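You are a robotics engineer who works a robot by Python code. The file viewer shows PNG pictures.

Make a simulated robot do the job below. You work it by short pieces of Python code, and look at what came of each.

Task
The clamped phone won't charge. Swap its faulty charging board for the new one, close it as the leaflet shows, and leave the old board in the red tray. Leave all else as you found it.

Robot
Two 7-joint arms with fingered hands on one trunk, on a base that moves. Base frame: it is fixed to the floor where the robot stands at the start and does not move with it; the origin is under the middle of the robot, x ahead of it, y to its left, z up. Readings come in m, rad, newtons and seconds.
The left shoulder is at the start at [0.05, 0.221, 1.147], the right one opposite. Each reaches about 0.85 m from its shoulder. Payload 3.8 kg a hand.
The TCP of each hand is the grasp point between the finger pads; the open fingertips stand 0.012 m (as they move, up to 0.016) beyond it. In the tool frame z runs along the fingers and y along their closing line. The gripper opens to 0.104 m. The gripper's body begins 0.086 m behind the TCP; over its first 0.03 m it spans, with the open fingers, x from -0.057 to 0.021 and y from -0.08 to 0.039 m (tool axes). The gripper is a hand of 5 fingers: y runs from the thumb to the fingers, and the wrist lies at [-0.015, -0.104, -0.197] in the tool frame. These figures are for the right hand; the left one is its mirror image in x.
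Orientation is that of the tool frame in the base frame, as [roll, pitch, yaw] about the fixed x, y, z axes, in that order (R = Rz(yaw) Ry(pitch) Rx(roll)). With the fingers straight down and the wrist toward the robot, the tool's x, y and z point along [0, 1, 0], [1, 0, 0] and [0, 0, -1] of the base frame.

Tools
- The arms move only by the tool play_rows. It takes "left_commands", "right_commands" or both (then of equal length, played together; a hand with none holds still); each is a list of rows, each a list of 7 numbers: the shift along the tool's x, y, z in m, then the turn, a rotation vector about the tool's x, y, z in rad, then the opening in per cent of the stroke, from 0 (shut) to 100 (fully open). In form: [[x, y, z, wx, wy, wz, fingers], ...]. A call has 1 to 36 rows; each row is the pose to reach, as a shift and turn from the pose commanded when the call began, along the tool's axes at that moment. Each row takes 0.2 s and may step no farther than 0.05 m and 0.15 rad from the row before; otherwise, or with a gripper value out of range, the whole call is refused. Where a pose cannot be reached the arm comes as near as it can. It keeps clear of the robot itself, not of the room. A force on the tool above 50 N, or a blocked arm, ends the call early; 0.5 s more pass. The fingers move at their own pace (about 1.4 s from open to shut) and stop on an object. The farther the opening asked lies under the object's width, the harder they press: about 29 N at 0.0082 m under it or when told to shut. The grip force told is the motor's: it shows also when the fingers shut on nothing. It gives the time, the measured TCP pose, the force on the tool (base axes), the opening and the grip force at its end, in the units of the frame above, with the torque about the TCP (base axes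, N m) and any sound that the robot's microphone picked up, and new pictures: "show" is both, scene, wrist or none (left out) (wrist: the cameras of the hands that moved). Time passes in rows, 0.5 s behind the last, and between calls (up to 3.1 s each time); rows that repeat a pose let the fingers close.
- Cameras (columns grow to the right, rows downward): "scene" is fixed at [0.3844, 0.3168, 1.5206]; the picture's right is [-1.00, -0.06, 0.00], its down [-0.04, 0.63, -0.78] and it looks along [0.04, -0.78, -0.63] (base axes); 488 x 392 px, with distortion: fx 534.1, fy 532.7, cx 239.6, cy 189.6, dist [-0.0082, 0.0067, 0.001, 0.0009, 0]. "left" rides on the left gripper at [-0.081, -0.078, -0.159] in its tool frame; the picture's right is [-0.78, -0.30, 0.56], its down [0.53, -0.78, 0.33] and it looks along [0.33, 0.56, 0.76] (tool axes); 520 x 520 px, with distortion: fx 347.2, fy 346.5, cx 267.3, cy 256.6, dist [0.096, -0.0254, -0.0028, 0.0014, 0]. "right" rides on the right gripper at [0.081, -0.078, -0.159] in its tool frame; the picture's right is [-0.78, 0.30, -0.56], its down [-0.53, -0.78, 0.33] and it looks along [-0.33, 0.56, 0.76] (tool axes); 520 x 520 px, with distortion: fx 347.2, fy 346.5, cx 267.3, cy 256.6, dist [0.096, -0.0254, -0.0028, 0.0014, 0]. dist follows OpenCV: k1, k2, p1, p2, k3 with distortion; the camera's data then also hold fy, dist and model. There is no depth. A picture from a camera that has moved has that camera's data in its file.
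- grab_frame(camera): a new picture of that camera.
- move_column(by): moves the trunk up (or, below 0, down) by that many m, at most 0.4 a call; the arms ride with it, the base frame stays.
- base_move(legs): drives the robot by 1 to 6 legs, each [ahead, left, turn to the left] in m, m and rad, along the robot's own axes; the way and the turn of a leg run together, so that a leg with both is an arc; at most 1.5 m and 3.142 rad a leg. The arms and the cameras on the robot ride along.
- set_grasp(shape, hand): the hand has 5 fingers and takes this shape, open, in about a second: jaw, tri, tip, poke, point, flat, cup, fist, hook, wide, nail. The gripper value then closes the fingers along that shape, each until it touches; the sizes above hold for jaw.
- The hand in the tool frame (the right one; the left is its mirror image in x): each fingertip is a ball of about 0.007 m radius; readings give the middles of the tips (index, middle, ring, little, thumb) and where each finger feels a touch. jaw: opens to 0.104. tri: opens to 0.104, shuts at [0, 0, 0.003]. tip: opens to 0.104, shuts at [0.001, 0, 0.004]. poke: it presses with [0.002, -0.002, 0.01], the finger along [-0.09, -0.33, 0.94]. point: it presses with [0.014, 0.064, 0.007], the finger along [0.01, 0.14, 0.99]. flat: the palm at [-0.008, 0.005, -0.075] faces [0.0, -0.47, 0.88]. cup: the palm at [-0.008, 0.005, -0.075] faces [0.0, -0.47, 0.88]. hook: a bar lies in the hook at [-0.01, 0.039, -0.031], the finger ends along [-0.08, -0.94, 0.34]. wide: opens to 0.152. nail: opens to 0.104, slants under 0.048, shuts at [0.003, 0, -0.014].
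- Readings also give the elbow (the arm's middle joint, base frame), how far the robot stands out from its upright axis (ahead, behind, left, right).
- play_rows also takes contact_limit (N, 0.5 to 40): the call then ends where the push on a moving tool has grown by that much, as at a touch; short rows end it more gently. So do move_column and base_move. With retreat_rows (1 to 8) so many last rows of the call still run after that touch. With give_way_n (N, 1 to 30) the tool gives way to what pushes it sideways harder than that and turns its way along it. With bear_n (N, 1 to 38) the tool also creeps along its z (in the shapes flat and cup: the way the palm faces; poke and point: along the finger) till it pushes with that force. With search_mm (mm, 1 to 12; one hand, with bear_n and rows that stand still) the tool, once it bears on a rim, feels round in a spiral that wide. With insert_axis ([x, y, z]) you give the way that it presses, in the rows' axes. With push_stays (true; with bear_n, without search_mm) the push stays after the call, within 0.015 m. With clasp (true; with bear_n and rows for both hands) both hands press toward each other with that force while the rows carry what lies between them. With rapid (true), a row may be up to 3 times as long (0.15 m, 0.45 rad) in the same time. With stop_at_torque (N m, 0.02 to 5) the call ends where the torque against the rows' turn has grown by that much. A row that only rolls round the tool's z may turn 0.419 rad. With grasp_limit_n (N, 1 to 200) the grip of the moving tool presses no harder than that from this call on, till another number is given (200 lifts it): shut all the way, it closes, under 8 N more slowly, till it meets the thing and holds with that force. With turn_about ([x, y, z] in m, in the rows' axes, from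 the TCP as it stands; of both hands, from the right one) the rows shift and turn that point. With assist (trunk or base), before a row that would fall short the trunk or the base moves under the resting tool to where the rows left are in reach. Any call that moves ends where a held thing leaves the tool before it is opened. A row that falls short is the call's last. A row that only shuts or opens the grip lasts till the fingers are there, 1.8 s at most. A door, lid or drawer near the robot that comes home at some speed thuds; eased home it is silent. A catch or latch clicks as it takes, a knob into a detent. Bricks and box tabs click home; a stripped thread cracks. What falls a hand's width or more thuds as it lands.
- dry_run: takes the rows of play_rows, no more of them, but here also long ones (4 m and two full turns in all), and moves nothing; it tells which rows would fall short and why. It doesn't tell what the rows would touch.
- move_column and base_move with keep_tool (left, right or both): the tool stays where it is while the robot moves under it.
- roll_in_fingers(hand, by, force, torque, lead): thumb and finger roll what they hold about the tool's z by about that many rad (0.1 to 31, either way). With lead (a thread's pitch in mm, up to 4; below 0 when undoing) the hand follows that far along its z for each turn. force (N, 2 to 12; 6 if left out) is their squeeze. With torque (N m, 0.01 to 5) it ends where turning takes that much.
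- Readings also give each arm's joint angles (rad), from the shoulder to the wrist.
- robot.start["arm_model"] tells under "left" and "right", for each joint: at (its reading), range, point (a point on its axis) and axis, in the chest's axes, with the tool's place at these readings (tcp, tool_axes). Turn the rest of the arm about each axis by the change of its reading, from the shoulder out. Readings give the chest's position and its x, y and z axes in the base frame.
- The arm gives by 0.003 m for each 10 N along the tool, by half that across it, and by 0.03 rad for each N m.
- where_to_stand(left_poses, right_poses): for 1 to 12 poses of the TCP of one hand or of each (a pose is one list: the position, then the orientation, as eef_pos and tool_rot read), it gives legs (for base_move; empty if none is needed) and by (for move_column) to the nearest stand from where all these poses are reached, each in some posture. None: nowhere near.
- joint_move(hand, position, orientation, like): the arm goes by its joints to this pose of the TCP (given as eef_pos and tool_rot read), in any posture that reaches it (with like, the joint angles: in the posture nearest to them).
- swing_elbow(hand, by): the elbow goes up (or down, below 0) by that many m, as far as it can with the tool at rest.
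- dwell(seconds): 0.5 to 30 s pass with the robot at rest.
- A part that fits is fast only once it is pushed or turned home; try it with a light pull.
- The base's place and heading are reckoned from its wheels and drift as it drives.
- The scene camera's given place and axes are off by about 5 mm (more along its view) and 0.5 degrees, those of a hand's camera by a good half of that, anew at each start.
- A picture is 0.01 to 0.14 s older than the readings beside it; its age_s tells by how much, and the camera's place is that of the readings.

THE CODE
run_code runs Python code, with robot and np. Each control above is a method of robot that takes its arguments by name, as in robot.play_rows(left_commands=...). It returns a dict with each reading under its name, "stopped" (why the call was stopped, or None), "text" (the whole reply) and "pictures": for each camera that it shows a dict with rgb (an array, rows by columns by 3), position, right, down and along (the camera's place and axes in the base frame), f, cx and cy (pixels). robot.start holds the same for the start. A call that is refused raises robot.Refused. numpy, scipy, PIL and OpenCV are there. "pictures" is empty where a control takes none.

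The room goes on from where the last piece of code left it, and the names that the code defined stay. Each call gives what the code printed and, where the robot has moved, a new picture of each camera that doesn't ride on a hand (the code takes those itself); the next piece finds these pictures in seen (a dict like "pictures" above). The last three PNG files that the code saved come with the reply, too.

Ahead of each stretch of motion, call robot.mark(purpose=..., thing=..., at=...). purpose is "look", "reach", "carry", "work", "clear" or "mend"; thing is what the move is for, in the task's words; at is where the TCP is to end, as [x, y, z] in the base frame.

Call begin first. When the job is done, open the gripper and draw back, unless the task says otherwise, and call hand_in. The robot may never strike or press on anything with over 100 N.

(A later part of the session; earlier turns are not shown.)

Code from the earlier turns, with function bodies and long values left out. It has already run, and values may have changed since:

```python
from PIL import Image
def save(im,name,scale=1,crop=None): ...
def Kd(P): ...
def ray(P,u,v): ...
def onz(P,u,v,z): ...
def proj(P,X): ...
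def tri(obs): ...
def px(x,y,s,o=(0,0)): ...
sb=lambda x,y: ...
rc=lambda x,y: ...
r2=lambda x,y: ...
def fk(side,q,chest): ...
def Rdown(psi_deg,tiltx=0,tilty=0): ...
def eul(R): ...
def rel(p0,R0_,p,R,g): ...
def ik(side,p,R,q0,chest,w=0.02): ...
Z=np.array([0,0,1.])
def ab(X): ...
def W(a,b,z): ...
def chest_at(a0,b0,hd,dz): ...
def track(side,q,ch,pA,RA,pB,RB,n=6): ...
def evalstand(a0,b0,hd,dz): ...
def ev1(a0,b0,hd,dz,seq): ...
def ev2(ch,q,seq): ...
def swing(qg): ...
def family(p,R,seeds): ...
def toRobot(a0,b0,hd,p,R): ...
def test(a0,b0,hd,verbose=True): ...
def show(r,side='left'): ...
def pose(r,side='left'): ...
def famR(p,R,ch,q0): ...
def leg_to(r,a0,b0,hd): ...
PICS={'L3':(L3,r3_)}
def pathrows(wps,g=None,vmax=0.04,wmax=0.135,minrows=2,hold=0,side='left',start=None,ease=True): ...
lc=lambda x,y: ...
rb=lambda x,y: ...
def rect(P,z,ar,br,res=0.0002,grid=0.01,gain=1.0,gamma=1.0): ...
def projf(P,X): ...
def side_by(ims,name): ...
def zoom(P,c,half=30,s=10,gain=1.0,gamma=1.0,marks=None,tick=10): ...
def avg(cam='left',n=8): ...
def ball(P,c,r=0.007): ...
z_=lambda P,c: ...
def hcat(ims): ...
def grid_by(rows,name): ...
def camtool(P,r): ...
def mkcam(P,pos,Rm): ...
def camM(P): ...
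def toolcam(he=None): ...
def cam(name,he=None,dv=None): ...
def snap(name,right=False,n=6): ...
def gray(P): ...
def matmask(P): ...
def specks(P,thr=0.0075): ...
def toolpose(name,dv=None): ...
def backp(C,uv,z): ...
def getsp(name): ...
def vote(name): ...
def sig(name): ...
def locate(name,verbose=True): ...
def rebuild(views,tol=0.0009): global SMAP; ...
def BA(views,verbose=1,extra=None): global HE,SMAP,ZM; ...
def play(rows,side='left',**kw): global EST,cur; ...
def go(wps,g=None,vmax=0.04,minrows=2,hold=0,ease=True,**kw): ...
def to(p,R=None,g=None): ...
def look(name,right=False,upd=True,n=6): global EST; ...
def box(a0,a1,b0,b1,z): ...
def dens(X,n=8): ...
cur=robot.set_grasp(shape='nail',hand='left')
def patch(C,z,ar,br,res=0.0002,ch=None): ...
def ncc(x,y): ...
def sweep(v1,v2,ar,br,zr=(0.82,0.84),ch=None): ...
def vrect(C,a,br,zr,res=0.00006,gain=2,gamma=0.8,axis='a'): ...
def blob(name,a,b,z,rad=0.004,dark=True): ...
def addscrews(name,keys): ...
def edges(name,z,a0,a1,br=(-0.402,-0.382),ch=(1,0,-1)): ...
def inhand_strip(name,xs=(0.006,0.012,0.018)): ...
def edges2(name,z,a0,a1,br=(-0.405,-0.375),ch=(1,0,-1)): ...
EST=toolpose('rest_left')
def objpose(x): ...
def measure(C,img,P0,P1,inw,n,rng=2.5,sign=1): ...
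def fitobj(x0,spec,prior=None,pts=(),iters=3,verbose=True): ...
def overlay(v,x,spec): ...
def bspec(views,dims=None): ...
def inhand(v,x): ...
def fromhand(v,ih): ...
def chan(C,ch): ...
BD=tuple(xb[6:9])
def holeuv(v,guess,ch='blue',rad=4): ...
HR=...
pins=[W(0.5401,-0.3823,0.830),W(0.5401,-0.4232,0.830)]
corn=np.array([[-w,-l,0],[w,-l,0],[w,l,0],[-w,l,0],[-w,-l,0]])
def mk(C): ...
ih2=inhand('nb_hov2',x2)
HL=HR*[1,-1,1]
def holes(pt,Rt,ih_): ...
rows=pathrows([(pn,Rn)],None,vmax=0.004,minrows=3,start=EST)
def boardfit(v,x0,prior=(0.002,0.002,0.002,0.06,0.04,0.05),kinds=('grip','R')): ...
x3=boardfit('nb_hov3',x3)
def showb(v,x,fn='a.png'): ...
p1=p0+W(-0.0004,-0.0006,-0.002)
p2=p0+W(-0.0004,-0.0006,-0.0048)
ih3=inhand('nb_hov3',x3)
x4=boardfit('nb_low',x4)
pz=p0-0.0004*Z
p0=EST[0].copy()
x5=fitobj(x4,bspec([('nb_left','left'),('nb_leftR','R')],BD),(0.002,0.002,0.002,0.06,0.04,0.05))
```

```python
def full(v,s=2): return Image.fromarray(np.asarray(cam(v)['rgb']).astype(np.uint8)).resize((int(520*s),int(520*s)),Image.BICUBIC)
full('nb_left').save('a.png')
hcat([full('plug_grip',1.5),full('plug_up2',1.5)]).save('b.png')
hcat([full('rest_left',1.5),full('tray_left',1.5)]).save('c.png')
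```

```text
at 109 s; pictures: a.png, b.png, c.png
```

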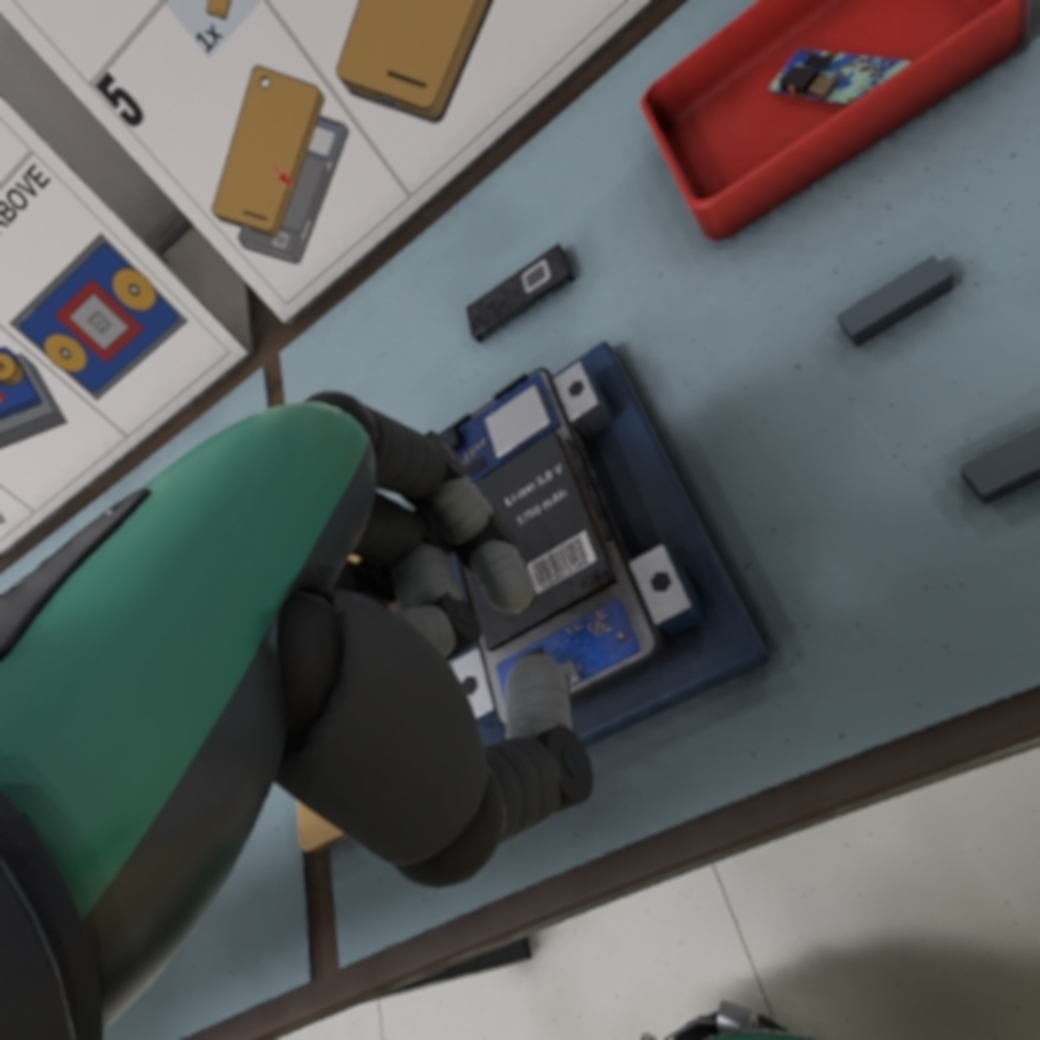

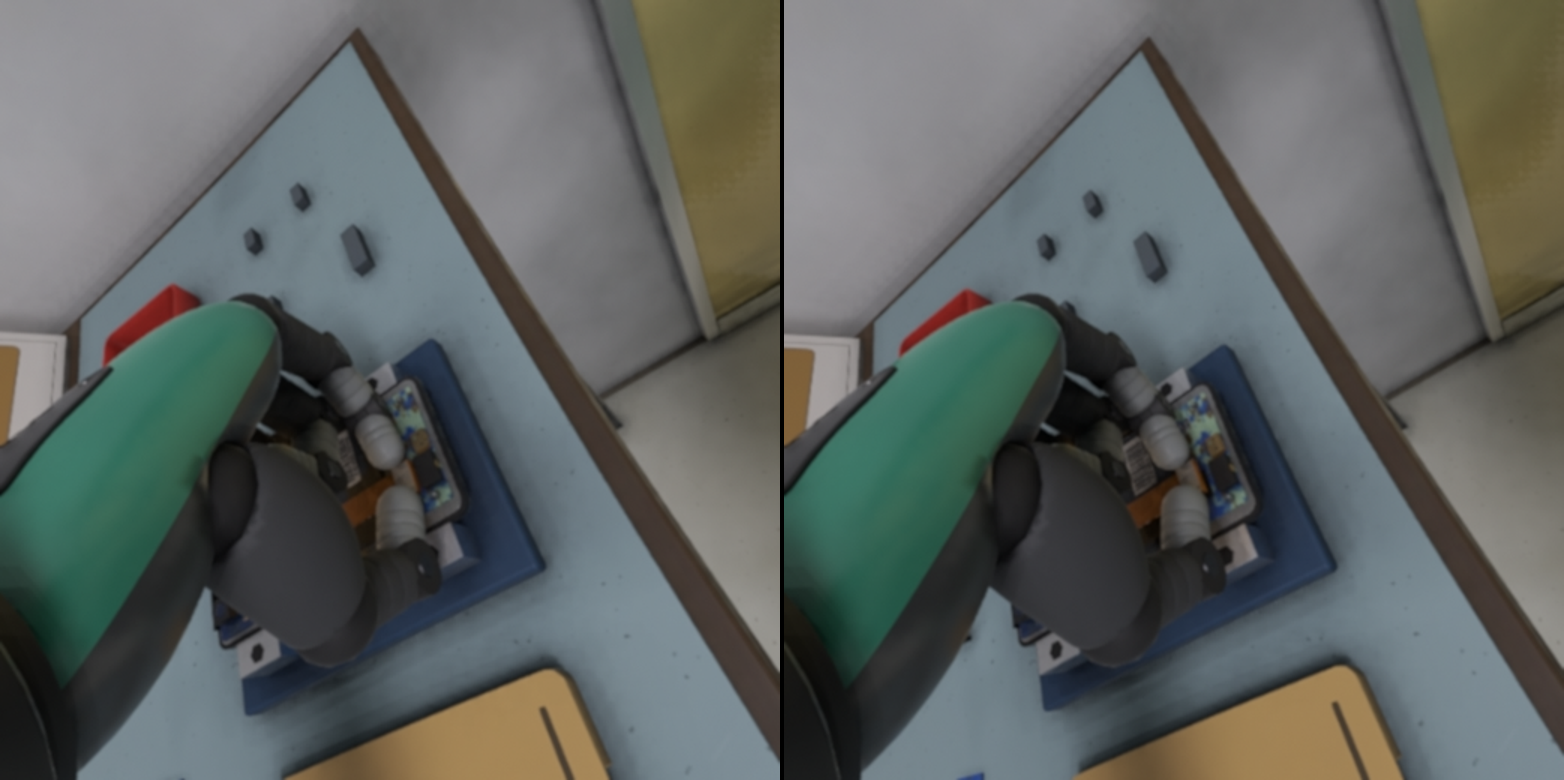

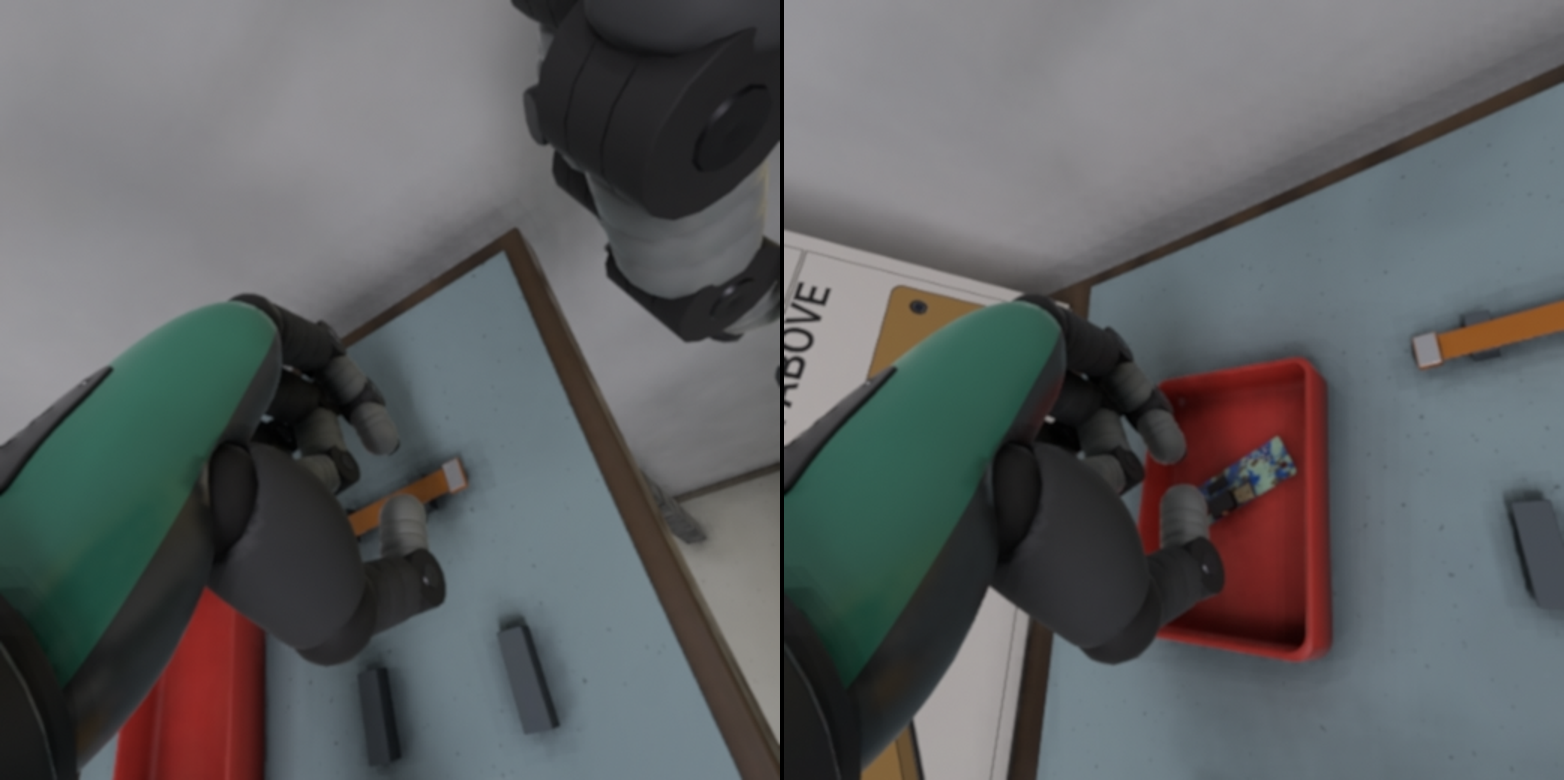

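```python
hcat([full('nb_hover',1.5),full('L3',1.5)]).save('a.png')
hcat([full('ob_hover',1.5),full('ob_hoverR',1.5)]).save('b.png')
hcat([full('port_hover',1.5),full('nb_leftR',1.5)]).save('c.png')
```

```text
at 109 s; pictures: a.png, b.png, c.png
```

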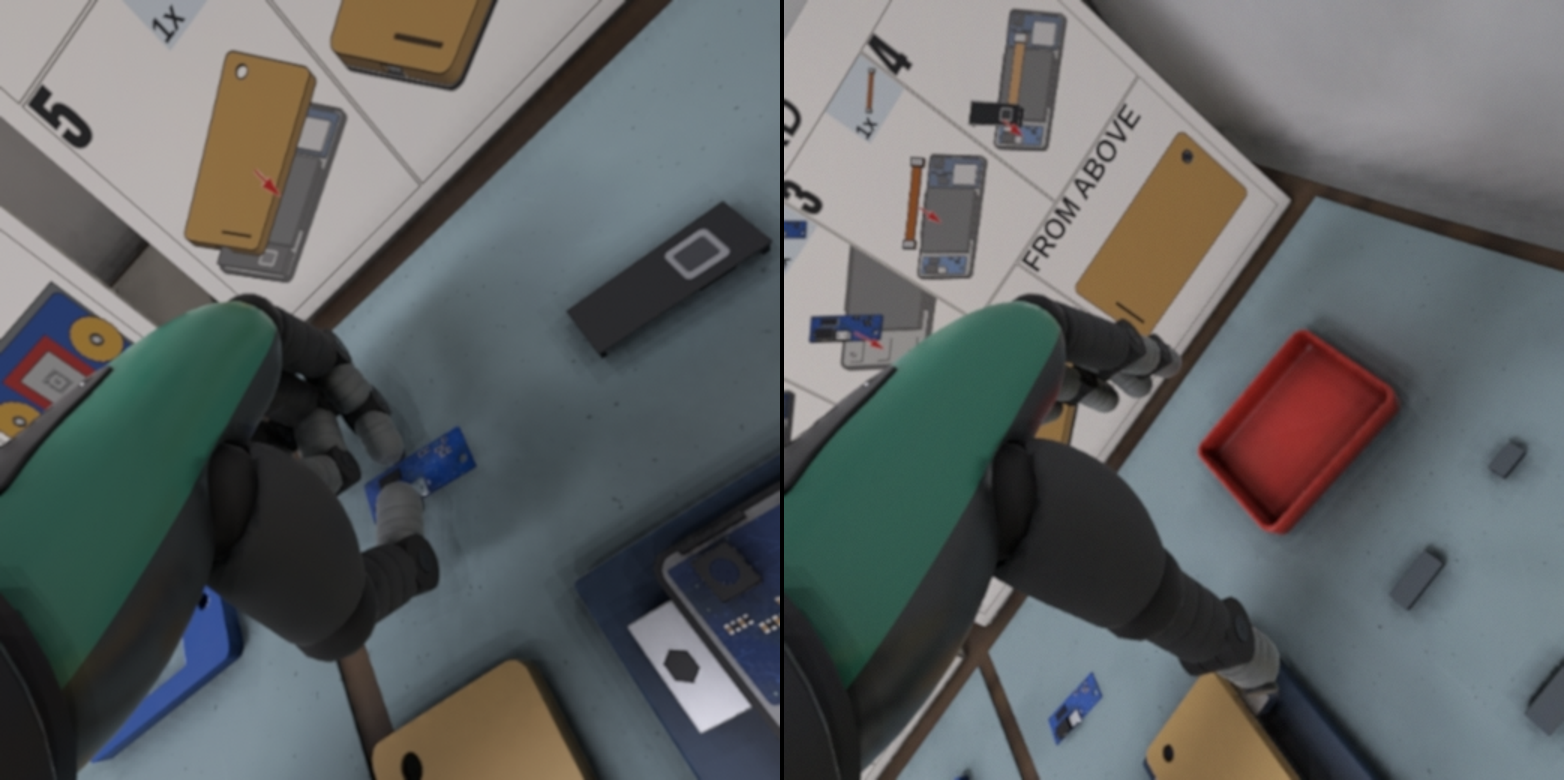

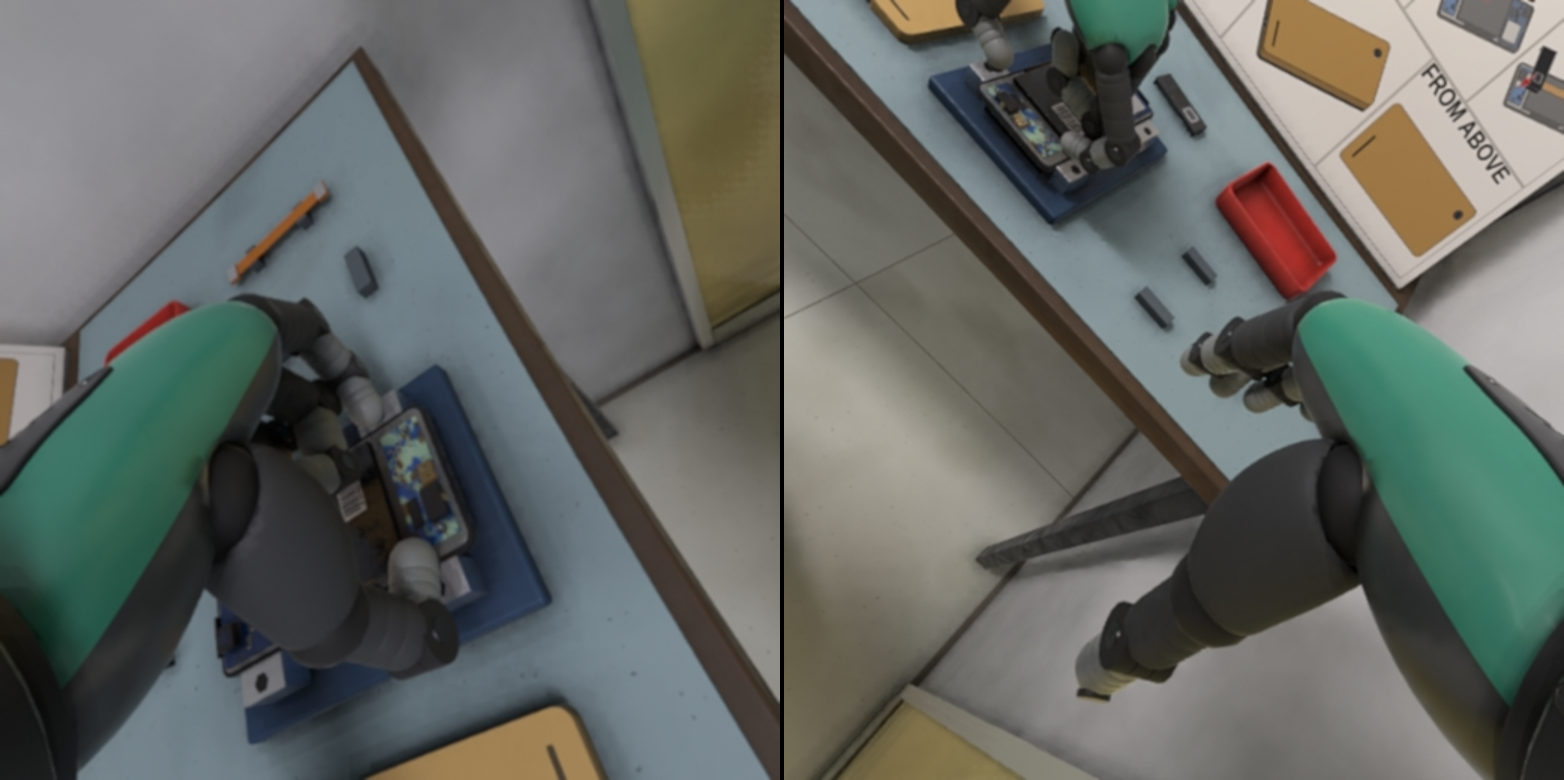

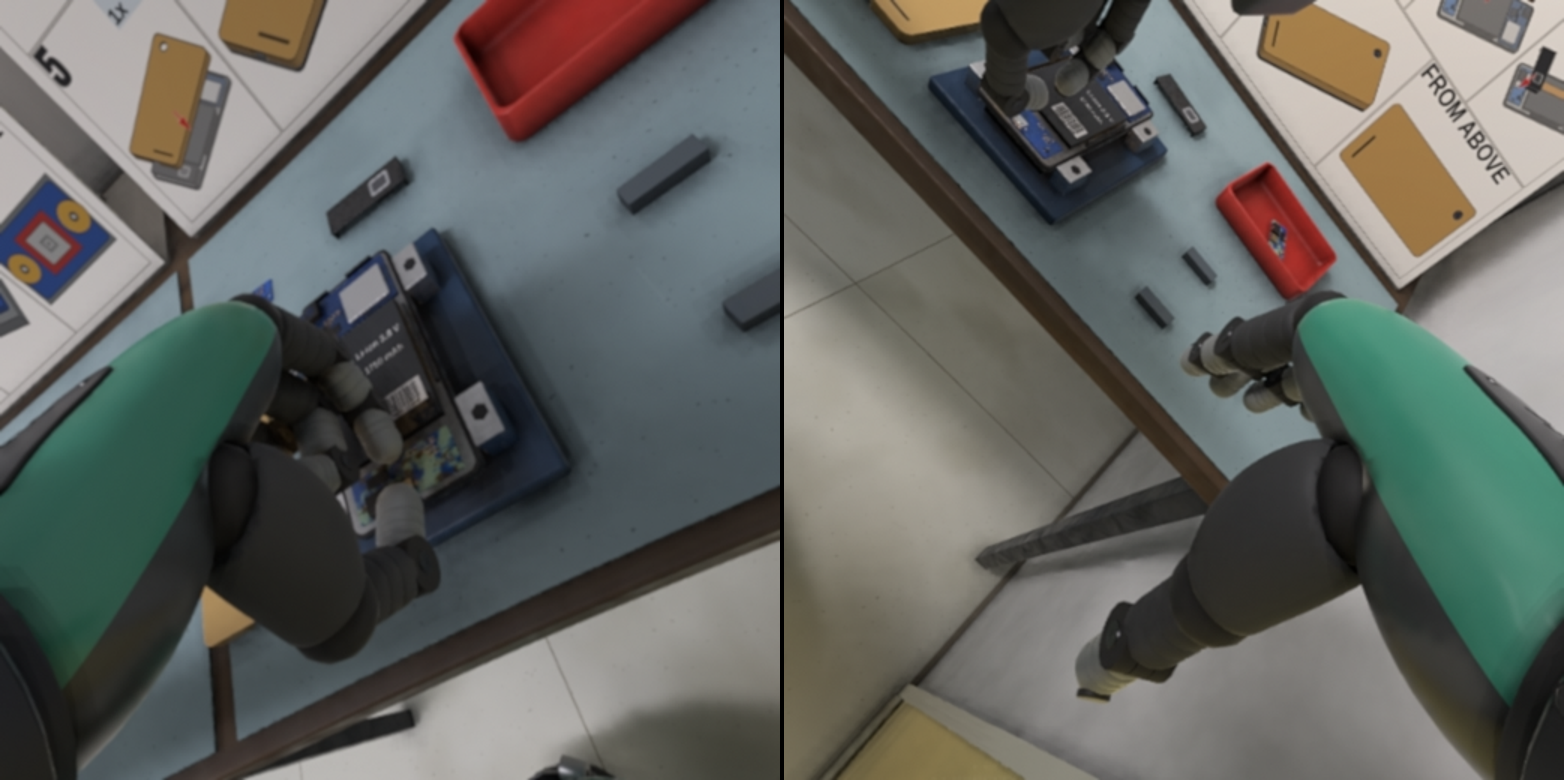

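```python
ims=[]
for v in ['flex_gripR','plug_gripR','plug_up2R']:
    C=cam(v); ims.append(zoom(C,projf(C,W(0.59,-0.392,0.832))[0],(55,50),5,1.5,0.8,[projf(C,W(0.548,-0.3917,0.8326))[0],projf(C,W(0.629,-0.3917,0.8326))[0]]))
hcat(ims).save('a.png')
ims=[]
for v in ['flex_hover','flex_grip','flex_up']:
    C=cam(v); ims.append(zoom(C,projf(C,W(0.585,-0.392,0.832))[0],(90,80),3,1.5,0.8,[projf(C,W(0.548,-0.3917,0.8326))[0],projf(C,W(0.629,-0.3917,0.8326))[0]],tick=20))
hcat(ims).save('b.png')
for v in ['flex_pre','flex_touch','flex_grip','flex_up','plug_low','plug_grip','plug_up','plug_up2','rest_pre','rest_on','port_grip','nb_grip','spk_grip']:
    r=PICS[v][1]; print(v,ab(toolpose(v)[0]),{k:r[k] for k in r if k.startswith('left') and ('force' in k or 'open' in k or 'width' in k or 'touch' in k)})
print(cur['text'])
```

```text
flex_pre [ 0.5926 -0.3927  0.8307] {'left_wrist_force': [0.0, 0.1, -0.3], 'left_grip_width': 0.0135, 'left_gripper_force': 0.2}
flex_touch [ 0.5915 -0.3926  0.8252] {'left_wrist_force': [0.3, -0.7, 0.4], 'left_grip_width': 0.0139, 'left_gripper_force': 0.0, 'left_touch': [[-0.0069, 0.0113, -0.0075], None, None, None, None]}
flex_grip [ 0.5914 -0.3929  0.8245] {'left_wrist_force': [0.6, 1.5, 2.2], 'left_mean force': [0.13, -0.75, 2.61], 'left_grip_width': 0.0061, 'left_gripper_force': 4.9, 'left_touch': [[-0.0075, 0.0043, -0.0085], None, None, None, [0.0002, -0.0063, -0.0079]]}
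flex_up [ 0.5908 -0.3929  0.8262] {'left_wrist_force': [-0.2, 0.5, 0.6], 'left_grip_width': 0.0001, 'left_gripper_force': 4.9}
plug_low [ 0.5524 -0.392   0.8243] {'left_wrist_force': [0.5, 0.4, 0.1], 'left_grip_width': 0.0152, 'left_gripper_force': 0.1}
plug_grip [ 0.5522 -0.3932  0.8239] {'left_wrist_force': [-0.1, -1.5, 2.5], 'left_mean force': [-0.1, -0.48, 0.79], 'left_grip_width': 0.0073, 'left_gripper_force': 10.5, 'left_touch': [[0.0004, 0.0051, -0.0077], None, None, None, [-0.0007, -0.0083, -0.0079]]}
plug_up [ 0.5516 -0.3924  0.826 ] {'left_wrist_force': [0.1, -1.5, -0.2], 'left_mean force': [0.71, -0.64, -0.63], 'left_grip_width': 0.0069, 'left_gripper_force': 10.2, 'left_touch': [[-0.0001, 0.0039, -0.007], None, None, None, [0.0002, -0.008, -0.008]]}
plug_up2 [ 0.5521 -0.3927  0.8317] {'left_wrist_force': [-0.5, 0.1, 0.5], 'left_grip_width': 0.0069, 'left_gripper_force': 10.1, 'left_touch': [[-0.0015, 0.0046, -0.0071], None, None, None, [-0.0008, -0.0077, -0.0069]]}
rest_pre [ 0.5534 -0.6125  0.808 ] {'left_wrist_force': [0.2, -0.2, -0.1], 'left_grip_width': 0.0068, 'left_gripper_force': 10.4, 'left_touch': [[-0.0012, 0.0054, -0.0069], None, None, None, [-0.0009, -0.0083, -0.0065]]}
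rest_on [ 0.551  -0.6144  0.8009] {'left_wrist_force': [0.7, -0.8, 1.0], 'left_grip_width': 0.0073, 'left_gripper_force': 10.4, 'left_touch': [[-0.0013, 0.0055, -0.0079], None, None, None, [-0.001, -0.0081, -0.0082]]}
port_grip [ 0.5384 -0.4016  0.8236] {'left_wrist_force': [0.3, -0.2, 3.0], 'left_mean force': [0.3, 0.72, 3.41], 'left_grip_width': 0.0005, 'left_gripper_force': 5.9, 'left_touch': [[-0.001, 0.0048, -0.0075], None, None, None, [0.001, -0.0041, -0.0069]]}
nb_grip [ 0.7188 -0.319   0.797 ] {'left_wrist_force': [-1.1, -0.1, 0.5], 'left_mean force': [-0.31, -0.06, 0.93], 'left_grip_width': 0.0008, 'left_gripper_force': 5.5, 'left_touch': [[-0.0001, 0.0025, -0.0077], None, None, None, [0.0011, -0.0036, -0.0081]]}
spk_grip [ 0.5441 -0.4029  0.8259] {'left_wrist_force': [2.6, -0.1, 2.0], 'left_mean force': [2.76, -0.4, 1.46], 'left_grip_width': 0.0145, 'left_gripper_force': 5.2, 'left_touch': [[-0.003, 0.0101, -0.0088], None, None, None, [-0.0044, -0.0115, -0.0091]]}
clock: 108.8
left_eef_pos: [0.3977, -0.5466, 0.8525]
left_tool_rot: [3.14, 0.038, 1.31]
left_wrist_force: [-0.2, -0.7, 0.0]
left_moment: [-0.03, 0.0, -0.05]
left_grip_width: 0.0134
left_gripper_force: 0.0
left_shape: nail
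left_fingertips: [[-0.0034, 0.0134, -0.013], [0.008, -0.0041, -0.047], [0.0244, -0.0065, -0.0555], [0.0376, -0.0078, -0.0623], [-0.0023, -0.0149, -0.0155]]
left_joint angles: [0.881, 0.286, -1.127, 2.002, 0.145, -2.014, 1.55]
left_elbow: [0.439, -0.2148, 0.9382]
right_eef_pos: [0.199, -0.6745, 0.9187]
right_tool_rot: [-3.138, 0.001, 1.57]
right_wrist_force: [-0.9, 0.7, -0.6]
right_moment: [0.01, 0.03, 0.0]
right_grip_width: 0.1036
right_gripper_force: 0.0
right_shape: jaw
right_fingertips: [[0.0057, 0.057, 0.0037], [-0.0108, 0.0589, 0.0039], [-0.0279, 0.0589, 0.0005], [-0.0431, 0.0571, -0.0188], [0.0001, -0.0597, 0.0015]]
right_joint angles: [0.115, 0.529, 0.232, 2.456, -2.142, 1.756, 2.913]
right_elbow: [-0.1298, -0.5867, 0.8933]
left joints allow a turn about the tool's z of: [4.712, 0.0]
trunk travel left (down, up): [-0.222, 0.234]
robot x, y, heading: [0.0625, -0.2614, -0.717]
stands out: [0.494, 0.323, 0.344, 0.447]
chest position: [0.0747, -0.2676, 1.1493]
chest axes: [[0.7445, -0.6518, -0.1444], [0.6587, 0.7524, 0.0], [0.1087, -0.0951, 0.9895]]
at 109 s; pictures: a.png, b.png
```

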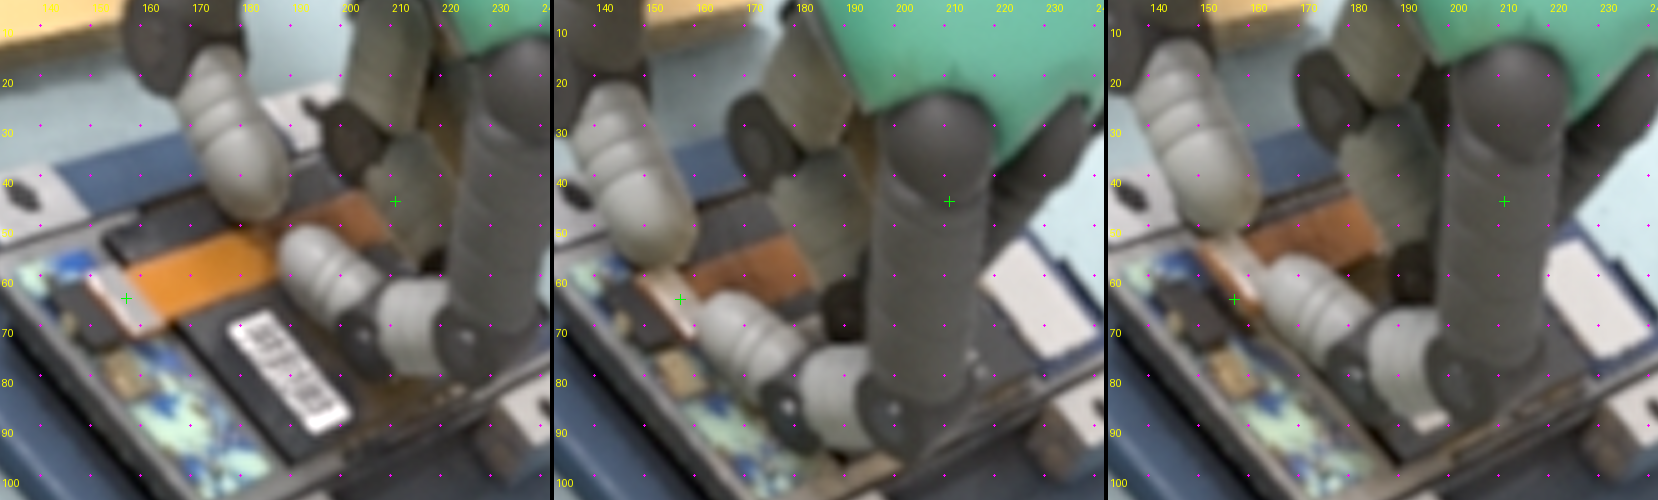

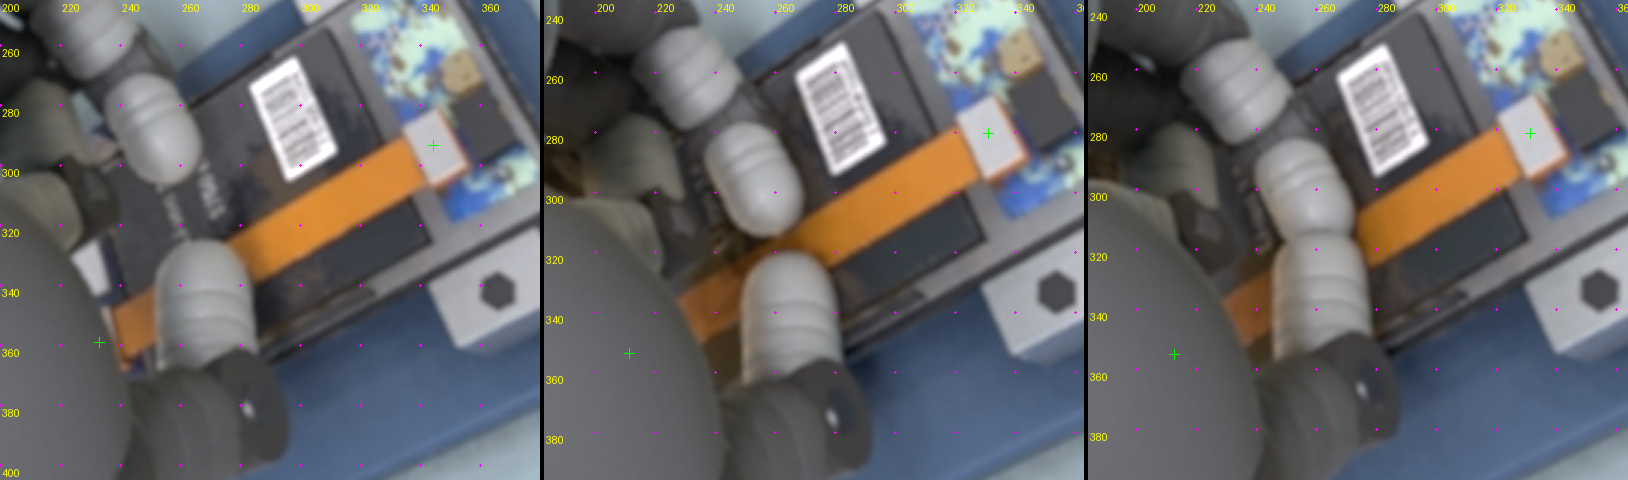

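```python
RF=Rdown(-104.5)
robot.mark(purpose='reach',thing='flex cable, on its rests',at=list(map(float,W(0.590,-0.613,0.8013))))
wps=[(W(0.562,-0.455,0.858),Rdown(-55)),(W(0.585,-0.54,0.850),Rdown(-98)),(W(0.590,-0.600,0.832),RF),(W(0.590,-0.613,0.818),RF)]
rows=pathrows(wps,14,vmax=0.03,start=EST)
d=robot.dry_run(left_commands=[list(map(float,r)) for r in rows]); print(len(rows),d['text'][:300])
if 'every row is in reach' in d['text']:
    r=play(rows)
    C=look('fx_hover')
    full('fx_hover').save('a.png')
```

```text
15 every row is in reach
left fingertips at the last pose, as now bent (base frame): [[0.381, -0.771, 0.832], [0.396, -0.756, 0.866], [0.414, -0.757, 0.874], [0.425, -0.759, 0.881], [0.389, -0.743, 0.834]]
t 112.2 stopped None | ab [ 0.5887 -0.6117  0.817 ] psi -104.38 z-axis [-0.004 -0.003 -1.   ] | F [0.1, 0.6, -0.5] M [0.02, -0.01, -0.01] | w 0.0134 gf 0.0
fx_hover n 21 of 96 rms 0.28 TCP [ 0.5899 -0.6118  0.8172] psi -104.33 zax [-0.0034 -0.0018] dv [ 0.0004 -0.0003  0.0002  0.0016 -0.0008  0.0005] sd [0.0001 0.     0.0001]
   true-EST [-0.1338  1.1685 -0.7949] mm [-0.04  0.22  0.17] deg
at 112 s; pictures: scene, a.png
```

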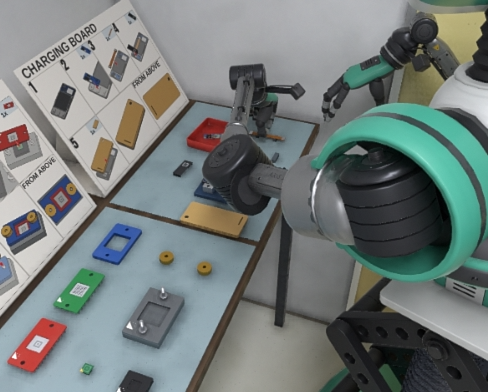

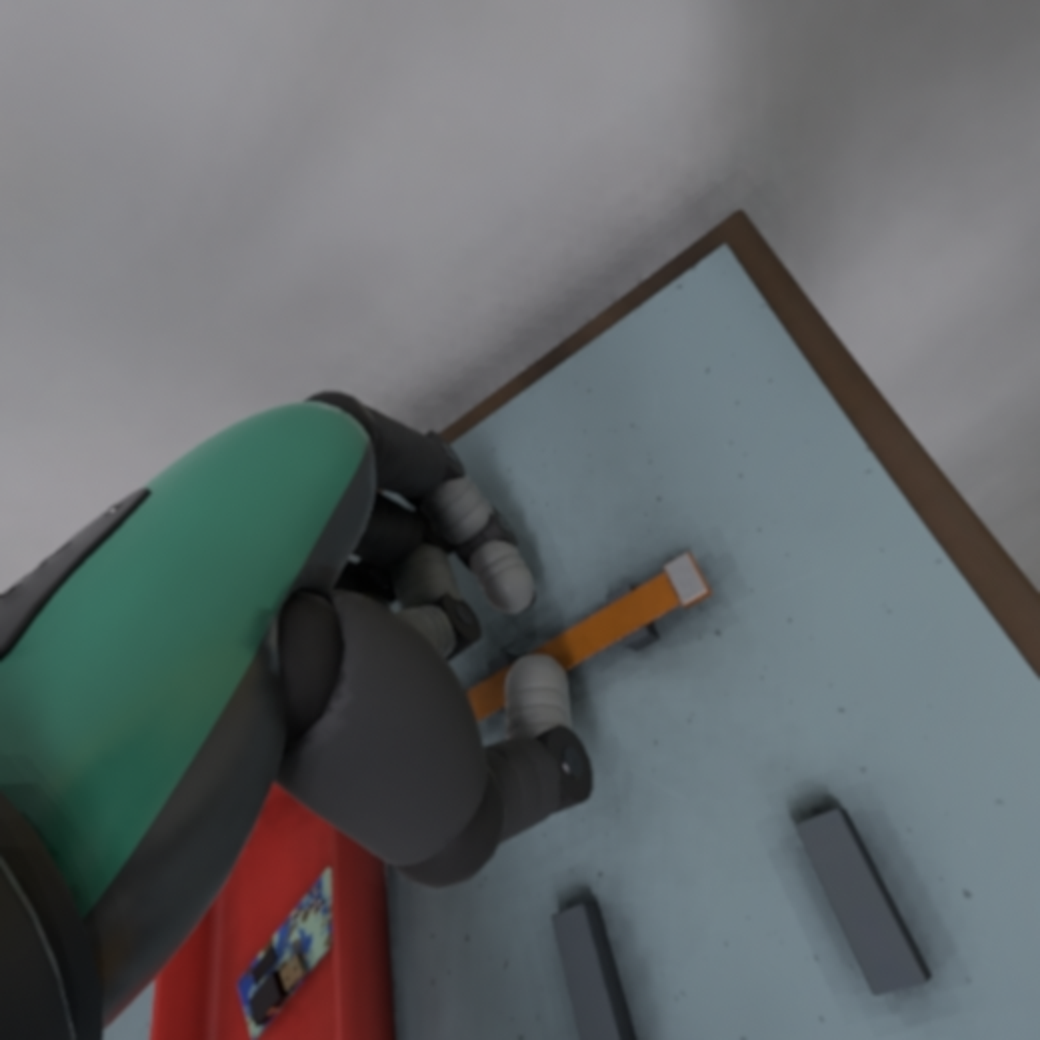

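```python
ims=[]
for v in ['flex_hover','flex_pre','flex_grip','flex_hoverR']:
    ims.append(rect(cam(v),0.8326,(0.538,0.566),(-0.404,-0.380),res=0.00006,grid=0.005,gain=1.2))
hcat(ims).save('a.png')
ims=[]
for v in ['fx_hover','rest_left']:
    ims.append(rect(cam(v),0.8103,(0.538,0.566),(-0.6255,-0.6015),res=0.00006,grid=0.005,gain=1.4))
for v in ['tray_left','tray_pre']:
    ims.append(rect(cam(v),0.8103,(0.611,0.639),(-0.622,-0.598),res=0.00006,grid=0.005,gain=1.4))
hcat(ims).save('b.png')
```

```text
at 112 s; pictures: a.png, b.png
```

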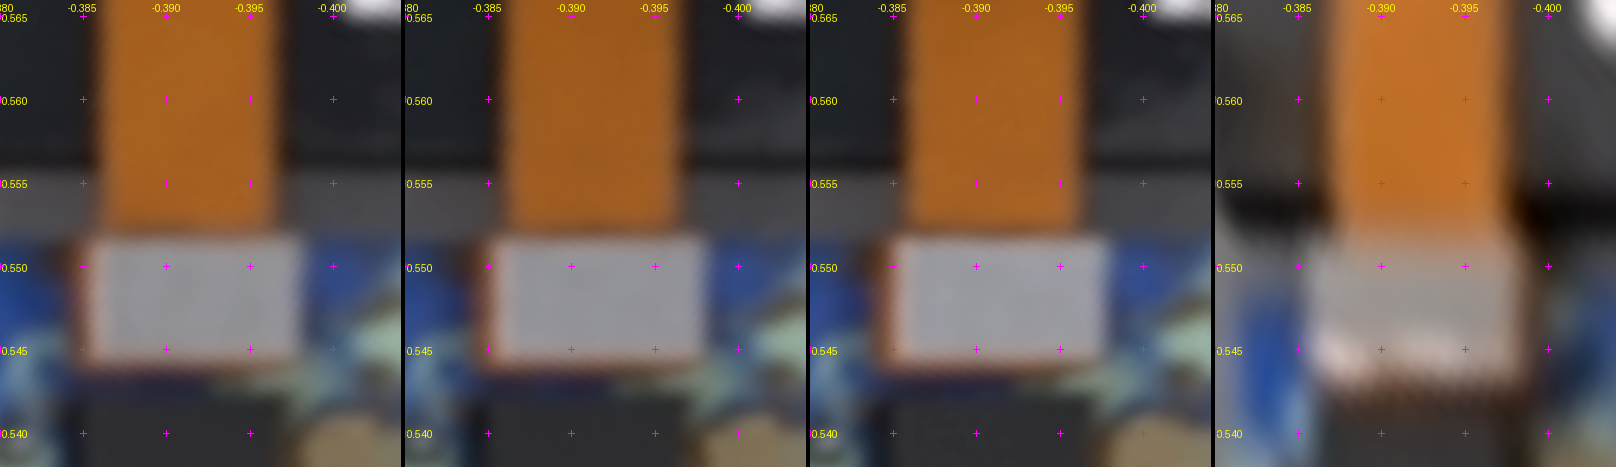

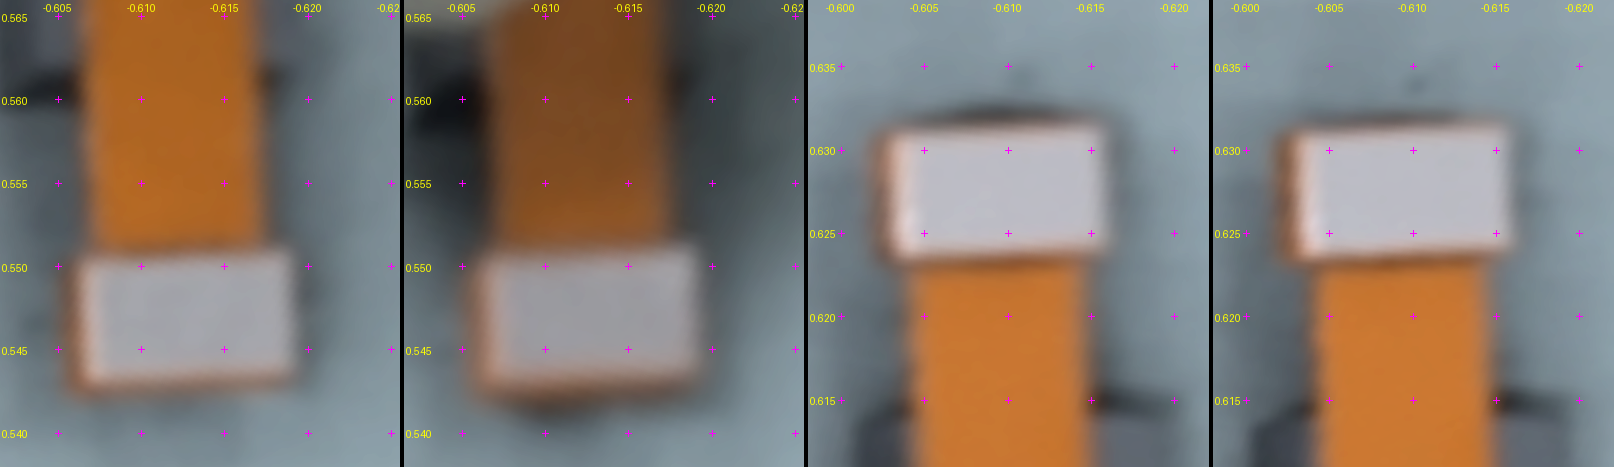

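```python
FD=[0.0402,0.0038,0.0063,0.00515,0.001]  # half plug distance, plug half a, half b, strip half width, strip depth
def fspec(views,dims=None):
    def spec(x):
        L,pa,pb,sw,dz=dims if dims is not None else x[6:11]; S=[]
        for v,parts,seg in views:
            for k,c in (('n',-L),('f',L)):
                if k in parts:
                    S+=[(v,(0,0,1),1,(c-pa+0.001,pb,0),(c+pa-0.001,pb,0),(0,-1,0),4),(v,(1,0,0),1,(c-pa+0.001,-pb,0),(c+pa-0.001,-pb,0),(0,1,0),4)]
                    sg=1 if k=='n' else -1
                    S+=[(v,(0,0,1),1,(c+sg*pa,-sw+0.001,0),(c+sg*pa,sw-0.001,0),(-sg,0,0),5)]
                    S+=[(v,(0,0,1) if k=='n' else (1,0,0),1,(c-sg*pa,-pb+0.001,0),(c-sg*pa,pb-0.001,0),(sg,0,0),5)]
            for (s0,s1) in seg:
                n=max(3,int((s1-s0)/0.0025))
                S+=[(v,'orange',1,(s0,sw,-dz),(s1,sw,-dz),(0,-1,0),n),(v,'orange',1,(s0,-sw,-dz),(s1,-sw,-dz),(0,1,0),n)]
        return S
    return spec
def showf(vs,x,spec,fn='a.png',h=(80,60),s=5):
    ims=[]
    for v in vs:
        C=cam(v); o=overlay(v,x,spec); c=np.concatenate(o).mean(0); ims.append(zoom(C,c,h,s,1.4,0.9,o,tick=20))
    hcat(ims).save(fn)
sp=fspec([('fx_hover','n',[(-0.033,0.003)]),('rest_left','n',[(-0.033,-0.024)]),('tray_left','f',[(0.0,0.033)]),('tray_pre','f',[(0.0,0.033)])])
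xr=fitobj([0.5874,-0.6113,0.8103,0,0,0.04]+FD,sp,(0.003,0.003,0.002,0.01,0.02,0.05,0.001,0.0005,0.0005,0.0005,0.0005))
showf(['fx_hover','tray_left'],xr,sp)
FD2=list(xr[6:11])
sph=fspec([('flex_hover','n',[(-0.033,0.003)]),('flex_pre','n',[(-0.033,-0.003)]),('flex_grip','n',[(-0.033,-0.008)]),('flex_up','n',[(-0.033,-0.008)]),('flex_hoverR','',[(-0.03,-0.005)]),('flex_gripR','',[(-0.03,-0.008)])],FD2)
xh=fitobj([0.5883,-0.3917,0.8326,0,0,0.0],sph,(0.003,0.003,0.002,0.002,0.002,0.05))
showf(['flex_hover','flex_gripR'],xh,sph,'b.png')
hcat([full('spk_hover',1.5),full('spk_left',1.5)]).save('c.png')
```

```text
pos [ 0.5873 -0.6111  0.8104] rot deg [ 0.03 -0.18  2.46] extra [40.2472  3.6802  6.2572  5.1174  0.8754] | sd mm [0.08 0.15 0.31] deg [0.55 0.38 0.19] rms px 0.12
pos [ 0.5883 -0.3916  0.8325] rot deg [-0.79  0.01  0.13] extra [] | sd mm [0.03 0.04 0.06] deg [0.33 0.11 0.08] rms px 0.23
at 112 s; pictures: a.png, b.png, c.png
```

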